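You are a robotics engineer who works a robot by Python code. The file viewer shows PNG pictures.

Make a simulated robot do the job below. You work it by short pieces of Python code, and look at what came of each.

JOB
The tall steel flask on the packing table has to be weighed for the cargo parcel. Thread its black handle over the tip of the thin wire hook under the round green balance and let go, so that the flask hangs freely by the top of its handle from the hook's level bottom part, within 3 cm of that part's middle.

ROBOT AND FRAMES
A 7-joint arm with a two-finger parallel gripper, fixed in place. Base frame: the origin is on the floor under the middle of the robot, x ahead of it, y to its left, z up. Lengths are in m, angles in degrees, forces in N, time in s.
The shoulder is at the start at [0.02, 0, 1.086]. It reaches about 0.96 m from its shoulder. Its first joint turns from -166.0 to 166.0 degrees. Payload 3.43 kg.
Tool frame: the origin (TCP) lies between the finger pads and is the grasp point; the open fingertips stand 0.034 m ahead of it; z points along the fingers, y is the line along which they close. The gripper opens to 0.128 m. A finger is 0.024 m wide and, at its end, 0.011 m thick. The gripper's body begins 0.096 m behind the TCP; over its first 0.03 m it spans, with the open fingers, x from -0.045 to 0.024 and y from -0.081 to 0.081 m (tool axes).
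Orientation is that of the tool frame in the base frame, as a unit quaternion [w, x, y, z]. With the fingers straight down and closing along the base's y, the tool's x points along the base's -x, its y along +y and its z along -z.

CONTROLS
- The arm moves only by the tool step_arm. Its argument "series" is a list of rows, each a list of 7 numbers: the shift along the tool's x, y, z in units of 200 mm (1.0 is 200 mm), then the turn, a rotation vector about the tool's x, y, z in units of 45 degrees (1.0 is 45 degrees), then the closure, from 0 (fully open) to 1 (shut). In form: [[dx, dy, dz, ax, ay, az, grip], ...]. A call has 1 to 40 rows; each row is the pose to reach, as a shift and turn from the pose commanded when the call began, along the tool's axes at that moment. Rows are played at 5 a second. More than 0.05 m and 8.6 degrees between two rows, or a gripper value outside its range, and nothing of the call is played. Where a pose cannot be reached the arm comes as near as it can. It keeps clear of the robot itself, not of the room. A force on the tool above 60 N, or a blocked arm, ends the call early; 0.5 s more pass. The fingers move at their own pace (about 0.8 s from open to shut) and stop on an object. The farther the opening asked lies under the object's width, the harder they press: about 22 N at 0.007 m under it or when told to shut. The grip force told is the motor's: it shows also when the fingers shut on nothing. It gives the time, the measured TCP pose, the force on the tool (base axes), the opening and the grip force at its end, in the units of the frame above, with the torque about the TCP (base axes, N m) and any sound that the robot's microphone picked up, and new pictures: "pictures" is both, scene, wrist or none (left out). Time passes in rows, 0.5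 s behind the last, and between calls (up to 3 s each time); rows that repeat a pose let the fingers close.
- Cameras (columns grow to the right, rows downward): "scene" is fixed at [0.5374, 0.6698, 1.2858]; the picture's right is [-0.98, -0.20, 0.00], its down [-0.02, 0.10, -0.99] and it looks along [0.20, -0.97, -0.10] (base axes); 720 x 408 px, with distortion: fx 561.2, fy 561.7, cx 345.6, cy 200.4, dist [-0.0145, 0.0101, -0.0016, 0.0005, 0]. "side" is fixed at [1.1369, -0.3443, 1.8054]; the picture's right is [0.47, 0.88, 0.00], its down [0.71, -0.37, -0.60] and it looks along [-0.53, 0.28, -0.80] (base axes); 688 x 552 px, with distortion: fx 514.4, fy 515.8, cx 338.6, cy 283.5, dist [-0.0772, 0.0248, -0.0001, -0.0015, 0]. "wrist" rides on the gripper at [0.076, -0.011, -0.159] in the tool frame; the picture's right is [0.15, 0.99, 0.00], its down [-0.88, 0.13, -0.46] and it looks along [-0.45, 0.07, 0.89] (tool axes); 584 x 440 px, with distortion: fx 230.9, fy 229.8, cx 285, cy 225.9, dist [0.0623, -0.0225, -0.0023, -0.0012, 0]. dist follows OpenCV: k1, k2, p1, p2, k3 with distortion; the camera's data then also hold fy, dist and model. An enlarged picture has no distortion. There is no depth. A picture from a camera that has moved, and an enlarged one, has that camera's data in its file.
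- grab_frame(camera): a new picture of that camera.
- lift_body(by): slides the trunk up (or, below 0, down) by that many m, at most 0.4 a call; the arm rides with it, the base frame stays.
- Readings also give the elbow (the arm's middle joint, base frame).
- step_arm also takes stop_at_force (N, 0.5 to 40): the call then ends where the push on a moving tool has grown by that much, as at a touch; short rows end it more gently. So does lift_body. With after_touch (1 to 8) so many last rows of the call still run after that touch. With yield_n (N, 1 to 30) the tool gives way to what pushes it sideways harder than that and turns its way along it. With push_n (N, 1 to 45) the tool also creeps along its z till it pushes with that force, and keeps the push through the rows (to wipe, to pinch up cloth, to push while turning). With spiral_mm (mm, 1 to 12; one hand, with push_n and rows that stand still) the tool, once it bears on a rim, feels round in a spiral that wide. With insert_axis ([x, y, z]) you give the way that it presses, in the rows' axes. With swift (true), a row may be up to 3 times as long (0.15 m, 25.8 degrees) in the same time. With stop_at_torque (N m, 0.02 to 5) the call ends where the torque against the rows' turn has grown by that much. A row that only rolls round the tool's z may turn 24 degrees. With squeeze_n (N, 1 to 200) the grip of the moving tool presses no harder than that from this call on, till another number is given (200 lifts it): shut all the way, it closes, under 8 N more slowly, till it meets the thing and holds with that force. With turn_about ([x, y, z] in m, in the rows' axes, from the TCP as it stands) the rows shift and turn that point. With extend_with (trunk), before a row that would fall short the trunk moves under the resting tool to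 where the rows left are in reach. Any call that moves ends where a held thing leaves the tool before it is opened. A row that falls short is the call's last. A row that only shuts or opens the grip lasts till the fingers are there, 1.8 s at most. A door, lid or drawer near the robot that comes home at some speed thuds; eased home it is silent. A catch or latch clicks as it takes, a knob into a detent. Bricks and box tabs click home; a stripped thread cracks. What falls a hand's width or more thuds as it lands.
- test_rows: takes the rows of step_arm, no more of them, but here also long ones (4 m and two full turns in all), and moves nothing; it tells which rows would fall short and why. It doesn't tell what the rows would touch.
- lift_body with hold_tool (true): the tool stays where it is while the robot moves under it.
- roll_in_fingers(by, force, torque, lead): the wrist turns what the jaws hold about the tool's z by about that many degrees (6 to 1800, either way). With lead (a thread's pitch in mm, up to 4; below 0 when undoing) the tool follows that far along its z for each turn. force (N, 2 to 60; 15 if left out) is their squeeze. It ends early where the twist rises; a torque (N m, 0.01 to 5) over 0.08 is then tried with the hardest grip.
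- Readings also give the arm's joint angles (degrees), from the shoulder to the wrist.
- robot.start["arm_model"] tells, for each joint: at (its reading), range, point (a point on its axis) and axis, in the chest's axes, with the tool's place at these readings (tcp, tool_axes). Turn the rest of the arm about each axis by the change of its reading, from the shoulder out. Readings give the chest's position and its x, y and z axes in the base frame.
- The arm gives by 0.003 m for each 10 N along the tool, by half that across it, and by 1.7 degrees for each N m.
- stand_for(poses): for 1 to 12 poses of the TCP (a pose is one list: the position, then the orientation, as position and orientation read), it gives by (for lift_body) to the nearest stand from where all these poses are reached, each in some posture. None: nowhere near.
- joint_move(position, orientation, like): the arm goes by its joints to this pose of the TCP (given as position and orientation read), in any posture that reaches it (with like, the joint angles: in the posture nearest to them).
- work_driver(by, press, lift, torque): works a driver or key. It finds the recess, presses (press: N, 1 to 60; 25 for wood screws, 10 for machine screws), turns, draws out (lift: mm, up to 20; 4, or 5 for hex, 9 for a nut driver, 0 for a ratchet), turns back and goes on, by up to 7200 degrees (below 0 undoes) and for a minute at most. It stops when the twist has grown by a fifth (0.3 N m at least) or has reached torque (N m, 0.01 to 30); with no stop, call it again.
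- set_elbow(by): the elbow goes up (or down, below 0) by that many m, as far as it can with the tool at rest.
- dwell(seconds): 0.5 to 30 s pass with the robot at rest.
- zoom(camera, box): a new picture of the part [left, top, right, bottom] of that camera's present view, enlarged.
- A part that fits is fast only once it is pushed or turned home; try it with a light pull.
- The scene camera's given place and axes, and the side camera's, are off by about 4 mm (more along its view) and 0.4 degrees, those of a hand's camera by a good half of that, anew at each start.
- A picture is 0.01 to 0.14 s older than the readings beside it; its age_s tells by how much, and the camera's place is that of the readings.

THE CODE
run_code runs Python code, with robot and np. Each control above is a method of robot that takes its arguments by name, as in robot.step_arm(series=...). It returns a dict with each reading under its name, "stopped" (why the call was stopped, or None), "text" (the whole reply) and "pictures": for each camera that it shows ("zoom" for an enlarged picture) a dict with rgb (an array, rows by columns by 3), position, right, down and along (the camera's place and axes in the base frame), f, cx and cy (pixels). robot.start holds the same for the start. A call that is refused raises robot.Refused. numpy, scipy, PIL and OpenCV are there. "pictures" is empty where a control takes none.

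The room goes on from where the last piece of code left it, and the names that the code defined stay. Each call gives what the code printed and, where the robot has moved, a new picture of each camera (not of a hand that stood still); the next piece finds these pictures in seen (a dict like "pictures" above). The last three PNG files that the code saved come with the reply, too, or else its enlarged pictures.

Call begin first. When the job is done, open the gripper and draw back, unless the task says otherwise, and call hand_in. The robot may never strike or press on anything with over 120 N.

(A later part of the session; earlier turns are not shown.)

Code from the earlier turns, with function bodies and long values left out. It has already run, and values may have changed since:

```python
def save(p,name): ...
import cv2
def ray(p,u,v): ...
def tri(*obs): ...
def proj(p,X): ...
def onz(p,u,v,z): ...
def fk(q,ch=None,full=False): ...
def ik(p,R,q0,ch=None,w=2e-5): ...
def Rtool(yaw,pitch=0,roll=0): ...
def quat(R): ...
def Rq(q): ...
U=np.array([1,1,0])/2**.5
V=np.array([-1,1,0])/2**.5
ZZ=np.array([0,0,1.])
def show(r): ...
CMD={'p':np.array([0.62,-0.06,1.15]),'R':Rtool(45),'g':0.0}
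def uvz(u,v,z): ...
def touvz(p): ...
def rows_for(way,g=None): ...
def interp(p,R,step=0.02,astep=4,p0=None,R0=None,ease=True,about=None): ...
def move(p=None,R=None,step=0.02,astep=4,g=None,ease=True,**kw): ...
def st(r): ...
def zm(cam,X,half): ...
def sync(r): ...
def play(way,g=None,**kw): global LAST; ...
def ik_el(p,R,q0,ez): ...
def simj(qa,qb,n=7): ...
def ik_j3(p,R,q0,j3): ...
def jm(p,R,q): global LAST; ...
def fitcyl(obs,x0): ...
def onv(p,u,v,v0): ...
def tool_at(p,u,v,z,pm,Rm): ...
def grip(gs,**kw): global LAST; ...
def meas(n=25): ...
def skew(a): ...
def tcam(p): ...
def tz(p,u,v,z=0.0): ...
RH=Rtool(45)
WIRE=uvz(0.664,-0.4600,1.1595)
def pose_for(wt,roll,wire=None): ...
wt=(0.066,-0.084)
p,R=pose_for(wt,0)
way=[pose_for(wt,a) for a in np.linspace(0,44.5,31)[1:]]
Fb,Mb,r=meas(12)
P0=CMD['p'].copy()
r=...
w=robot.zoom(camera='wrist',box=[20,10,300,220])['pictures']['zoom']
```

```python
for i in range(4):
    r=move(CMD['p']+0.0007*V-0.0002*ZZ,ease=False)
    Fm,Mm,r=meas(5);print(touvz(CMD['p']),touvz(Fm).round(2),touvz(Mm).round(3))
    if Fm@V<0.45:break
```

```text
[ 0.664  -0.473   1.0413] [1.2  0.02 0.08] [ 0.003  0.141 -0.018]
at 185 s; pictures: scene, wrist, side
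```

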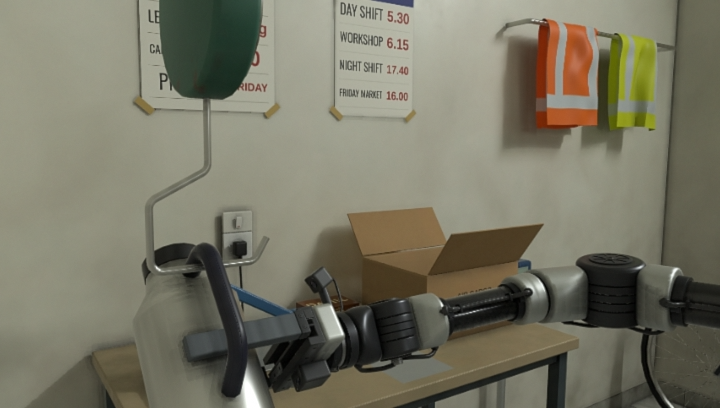

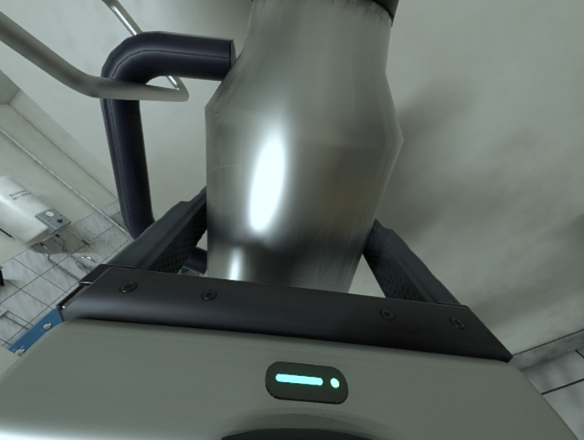

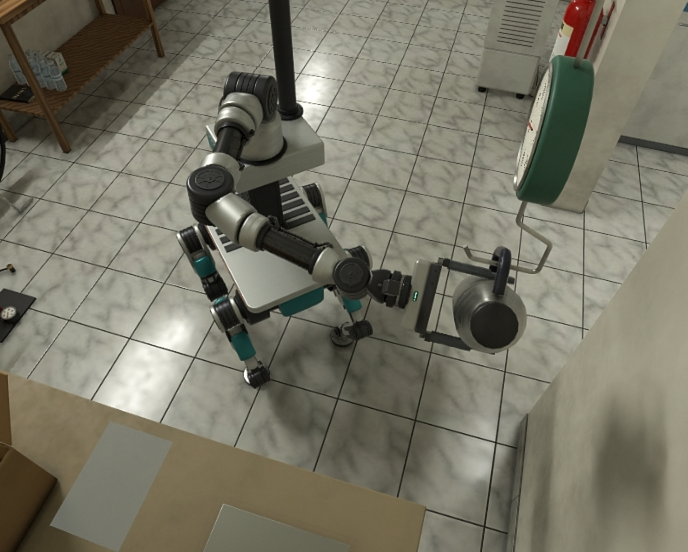

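```python
r=grip([0.2,0.15,0.12,0.11,0.10,0.09,0.08,0.07,0.06,0.05,0.04,0.03,0.02,0.01,0,0,0]);st(r)
Fm,Mm,r=meas(8);print(touvz(Fm).round(2),touvz(Mm).round(3));st(r)
w=robot.zoom(camera='wrist',box=[40,10,460,320])['pictures']['zoom'];save(w,'a.png')
save(robot.zoom(camera='side',box=[400,220,580,370])['pictures']['zoom'],'b.png')
```

```text
t 188.5 uvz [ 0.6656 -0.4731  1.0419] err [0.0013 0.001  0.0006] aerr [-0.06 -0.07 -0.1 ] F [0.14 0.57 0.2 ] M [-0.    -0.028  0.02 ] gap 0.1257 0.0 q [40.6, 90.2, 84.9, 74.4, 24.5, 12.2, 110.6] stop None []
[-0.03 -0.02  0.09] [ 0.001 -0.006  0.002]
t 192.6 uvz [ 0.6656 -0.4731  1.042 ] err [0.0013 0.001  0.0007] aerr [-0.06 -0.07 -0.1 ] F [-0.64 -1.2   0.2 ] M [-0.035 -0.021  0.03 ] gap 0.1257 0.1 q [40.6, 90.2, 84.9, 74.4, 24.5, 12.2, 110.6] stop None []
at 193 s; pictures: scene, wrist, side, a.png, b.png
```

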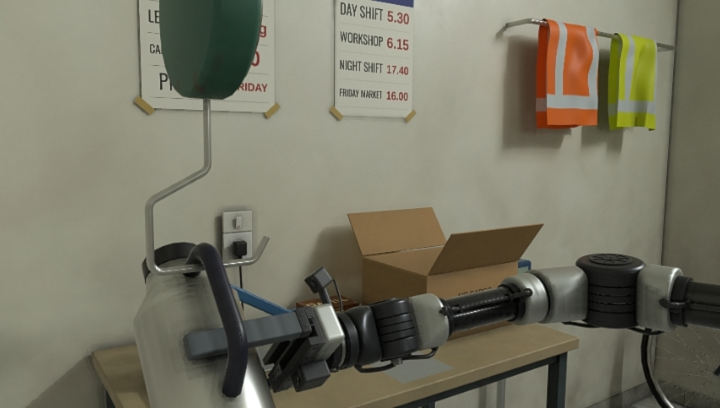

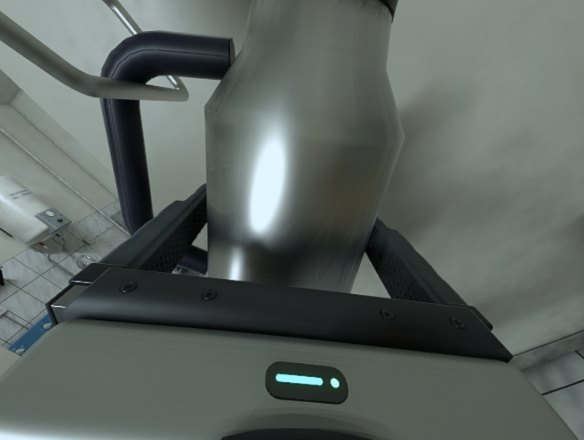

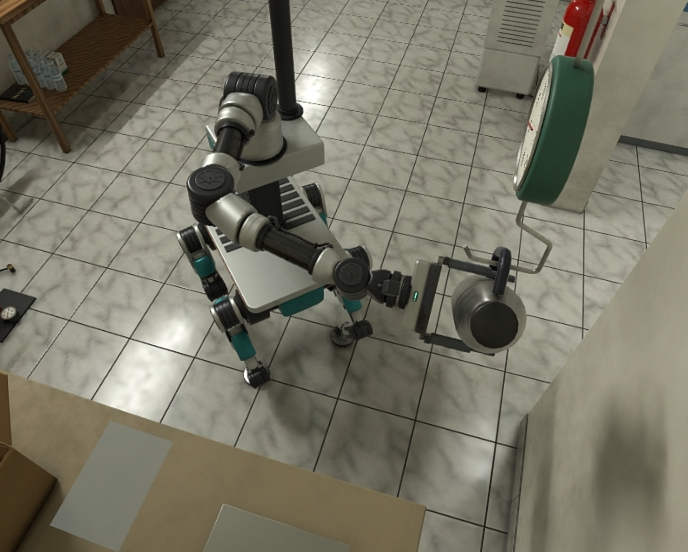

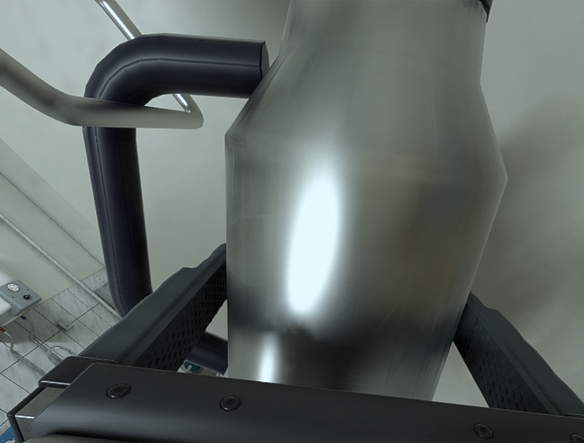

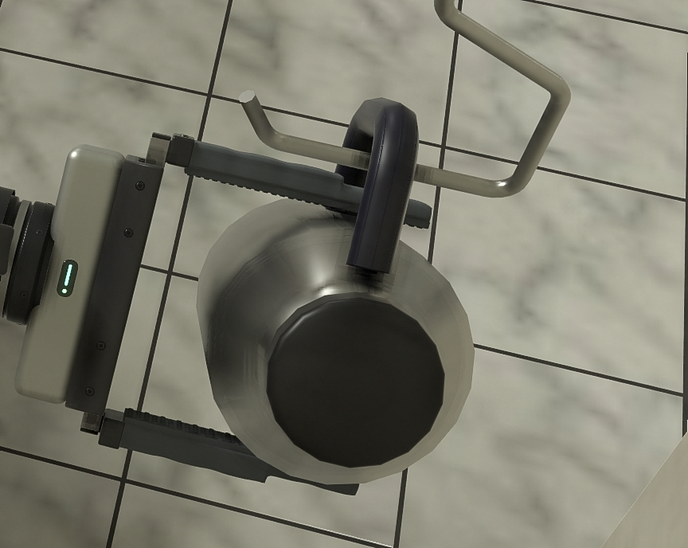

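```python
P1=CMD['p'].copy()
r=move(P1-0.025*U,step=0.002,stop_at_force=3);st(r)
save(robot.zoom(camera='side',box=[400,220,580,370])['pictures']['zoom'],'a.png')
r=move(P1-0.06*U,step=0.003,stop_at_force=3);st(r)
save(robot.zoom(camera='side',box=[400,220,580,370])['pictures']['zoom'],'b.png')
```

```text
t 196.8 uvz [ 0.6391 -0.4736  1.0407] err [ 0.0005 -0.0004 -0.0006] aerr [-0.11 -0.12 -0.02] F [-0.71  0.    0.4 ] M [0.021 0.021 0.01 ] gap 0.1257 0.0 q [44.8, 90.3, 85.2, 79.3, 24.8, 11.5, 109.7] stop None []
t 200.5 uvz [ 0.6046 -0.4717  1.0424] err [-0.0004  0.0013  0.0011] aerr [-0.03 -0.04  0.09] F [ 0.92 -0.35  0.  ] M [-0.035 -0.007  0.   ] gap 0.1257 0.1 q [50.5, 90.3, 85.2, 85.3, 25.1, 11.2, 108.9] stop None []
at 201 s; pictures: scene, wrist, side, a.png, b.png
```

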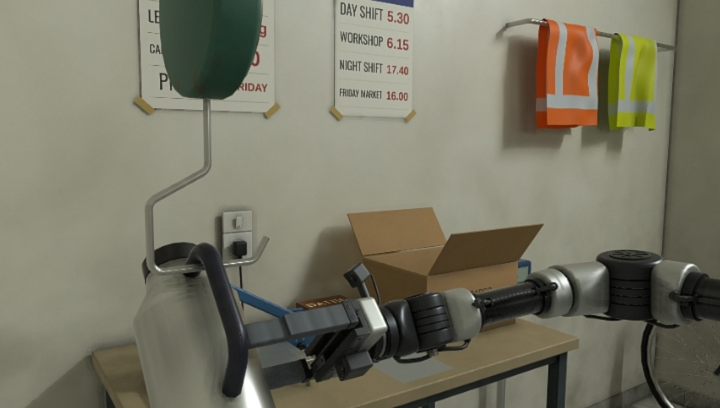

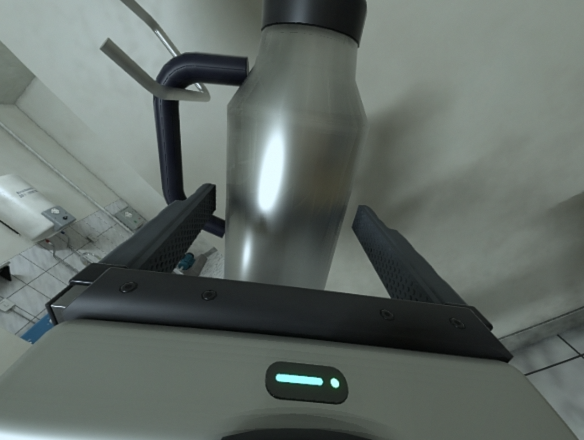

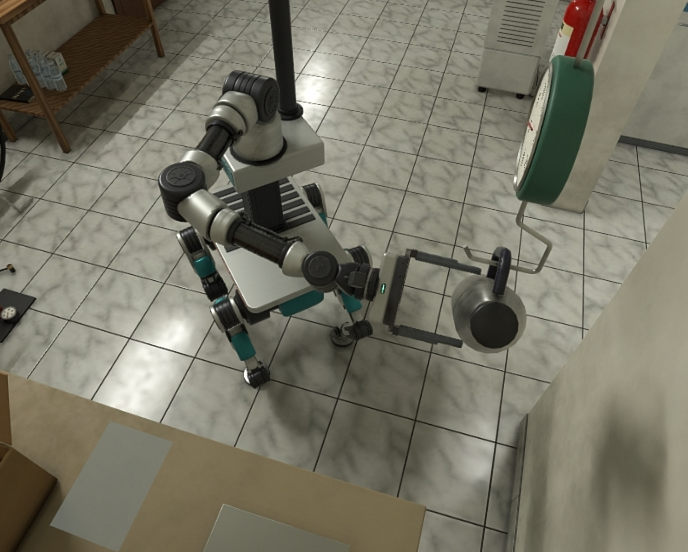

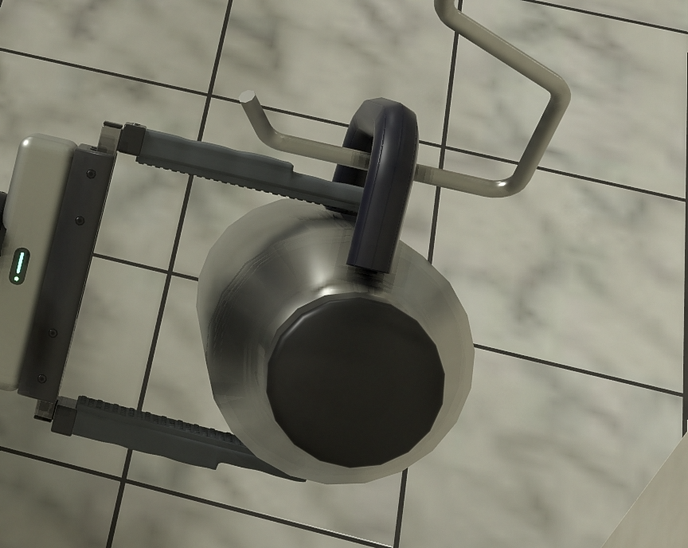

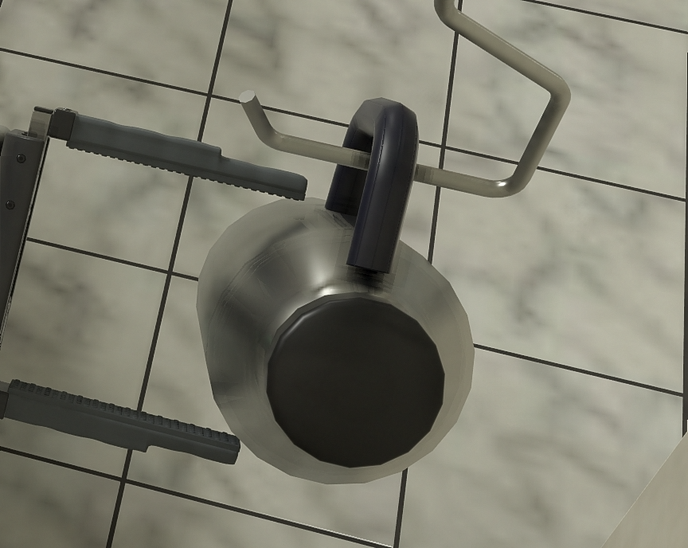

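```python
r=move(P1-0.14*U,step=0.01);st(r)
r=move(uvz(0.42,-0.50,1.12),Rtool(45),step=0.015);st(r)
s1=robot.zoom(camera='scene',box=[110,200,310,320])['pictures']['zoom']
r=robot.dwell(seconds=10)
s2=robot.zoom(camera='scene',box=[110,200,310,320])['pictures']['zoom']
d2=robot.zoom(camera='side',box=[440,180,580,292])['pictures']['zoom']
def edge(p): return cv2.GaussianBlur(cv2.cvtColor(p['rgb'],cv2.COLOR_RGB2GRAY).astype(np.float32),(0,0),2)
print('picture change',np.abs(edge(s1)-edge(s2)).max())
save(s2,'a.png');save(d2,'b.png')
save(robot.zoom(camera='wrist',box=[150,0,470,290])['pictures']['zoom'],'c.png')
```

```text
t 203.5 uvz [ 0.5243 -0.4738  1.0423] err [ 0.0008 -0.0004  0.001 ] aerr [-0.17 -0.18  0.06] F [-0.49  0.35 -0.5 ] M [-0.021  0.007  0.01 ] gap 0.1257 0.1 q [62.6, 89.3, 84.3, 96.1, 25.9, 12.9, 107.9] stop None []
t 207.5 uvz [ 0.4195 -0.5002  1.1205] err [-0.0002 -0.0005  0.0005] aerr [0.09 0.21 0.08] F [ 0.71 -1.13 -0.7 ] M [-0.021 -0.035 -0.02 ] gap 0.1257 0.1 q [76.8, 84.6, 91.3, 100.1, 4.7, 21.4, 91.1] stop None []
picture change 1.0355377
at 217 s; pictures: scene, wrist, side, a.png, b.png, c.png
```

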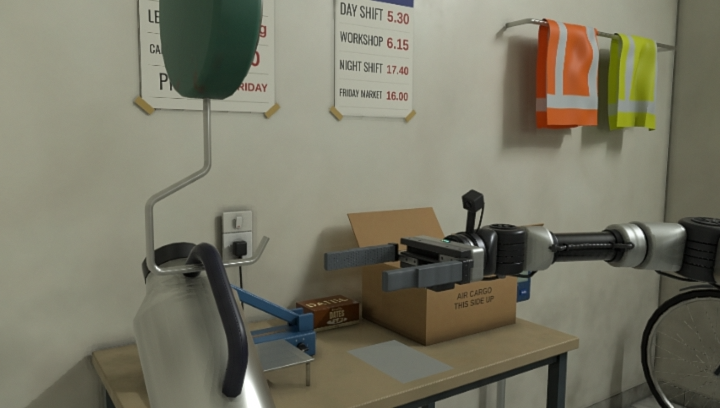

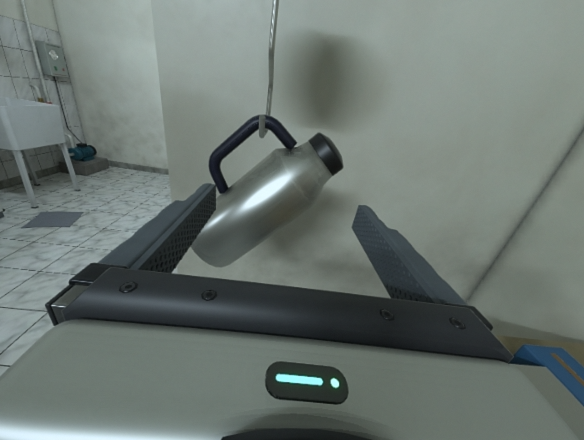

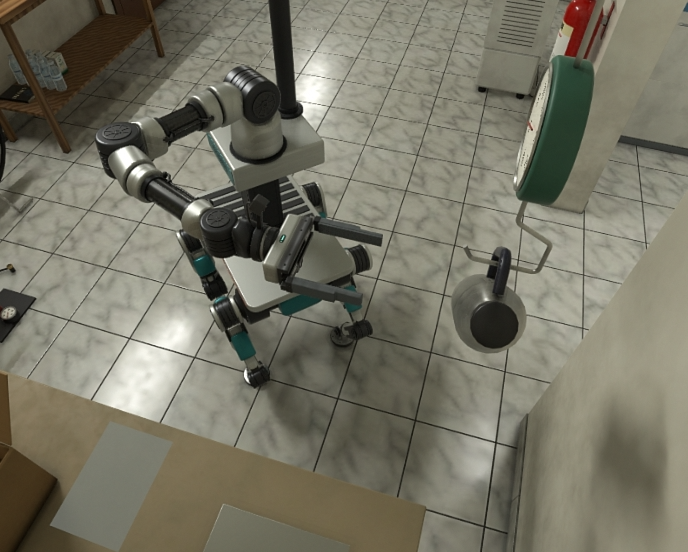

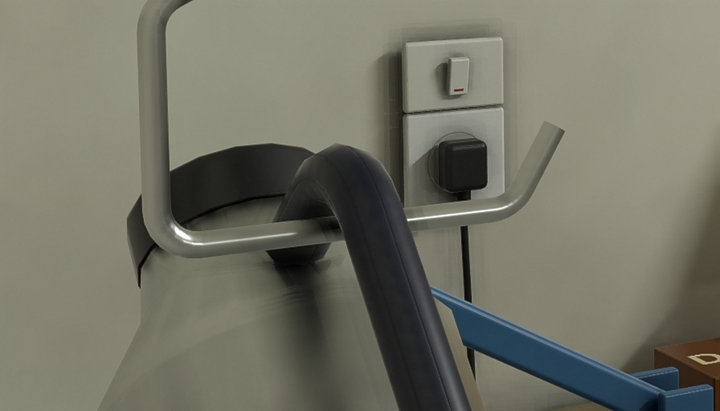

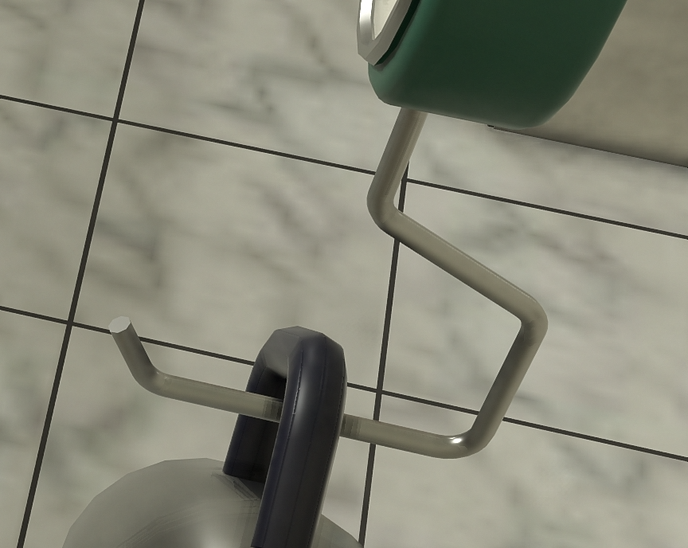

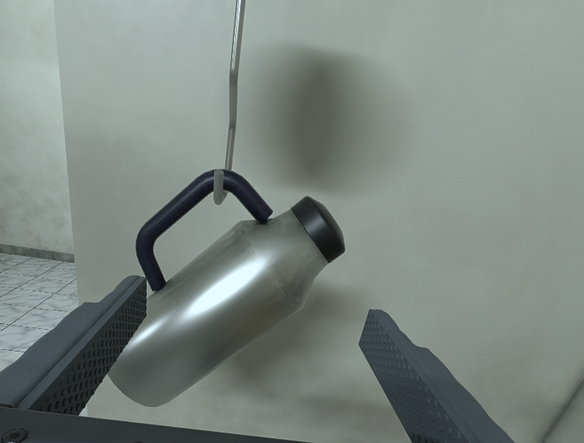

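Request:
hand_in()

```text
Handed in.
```

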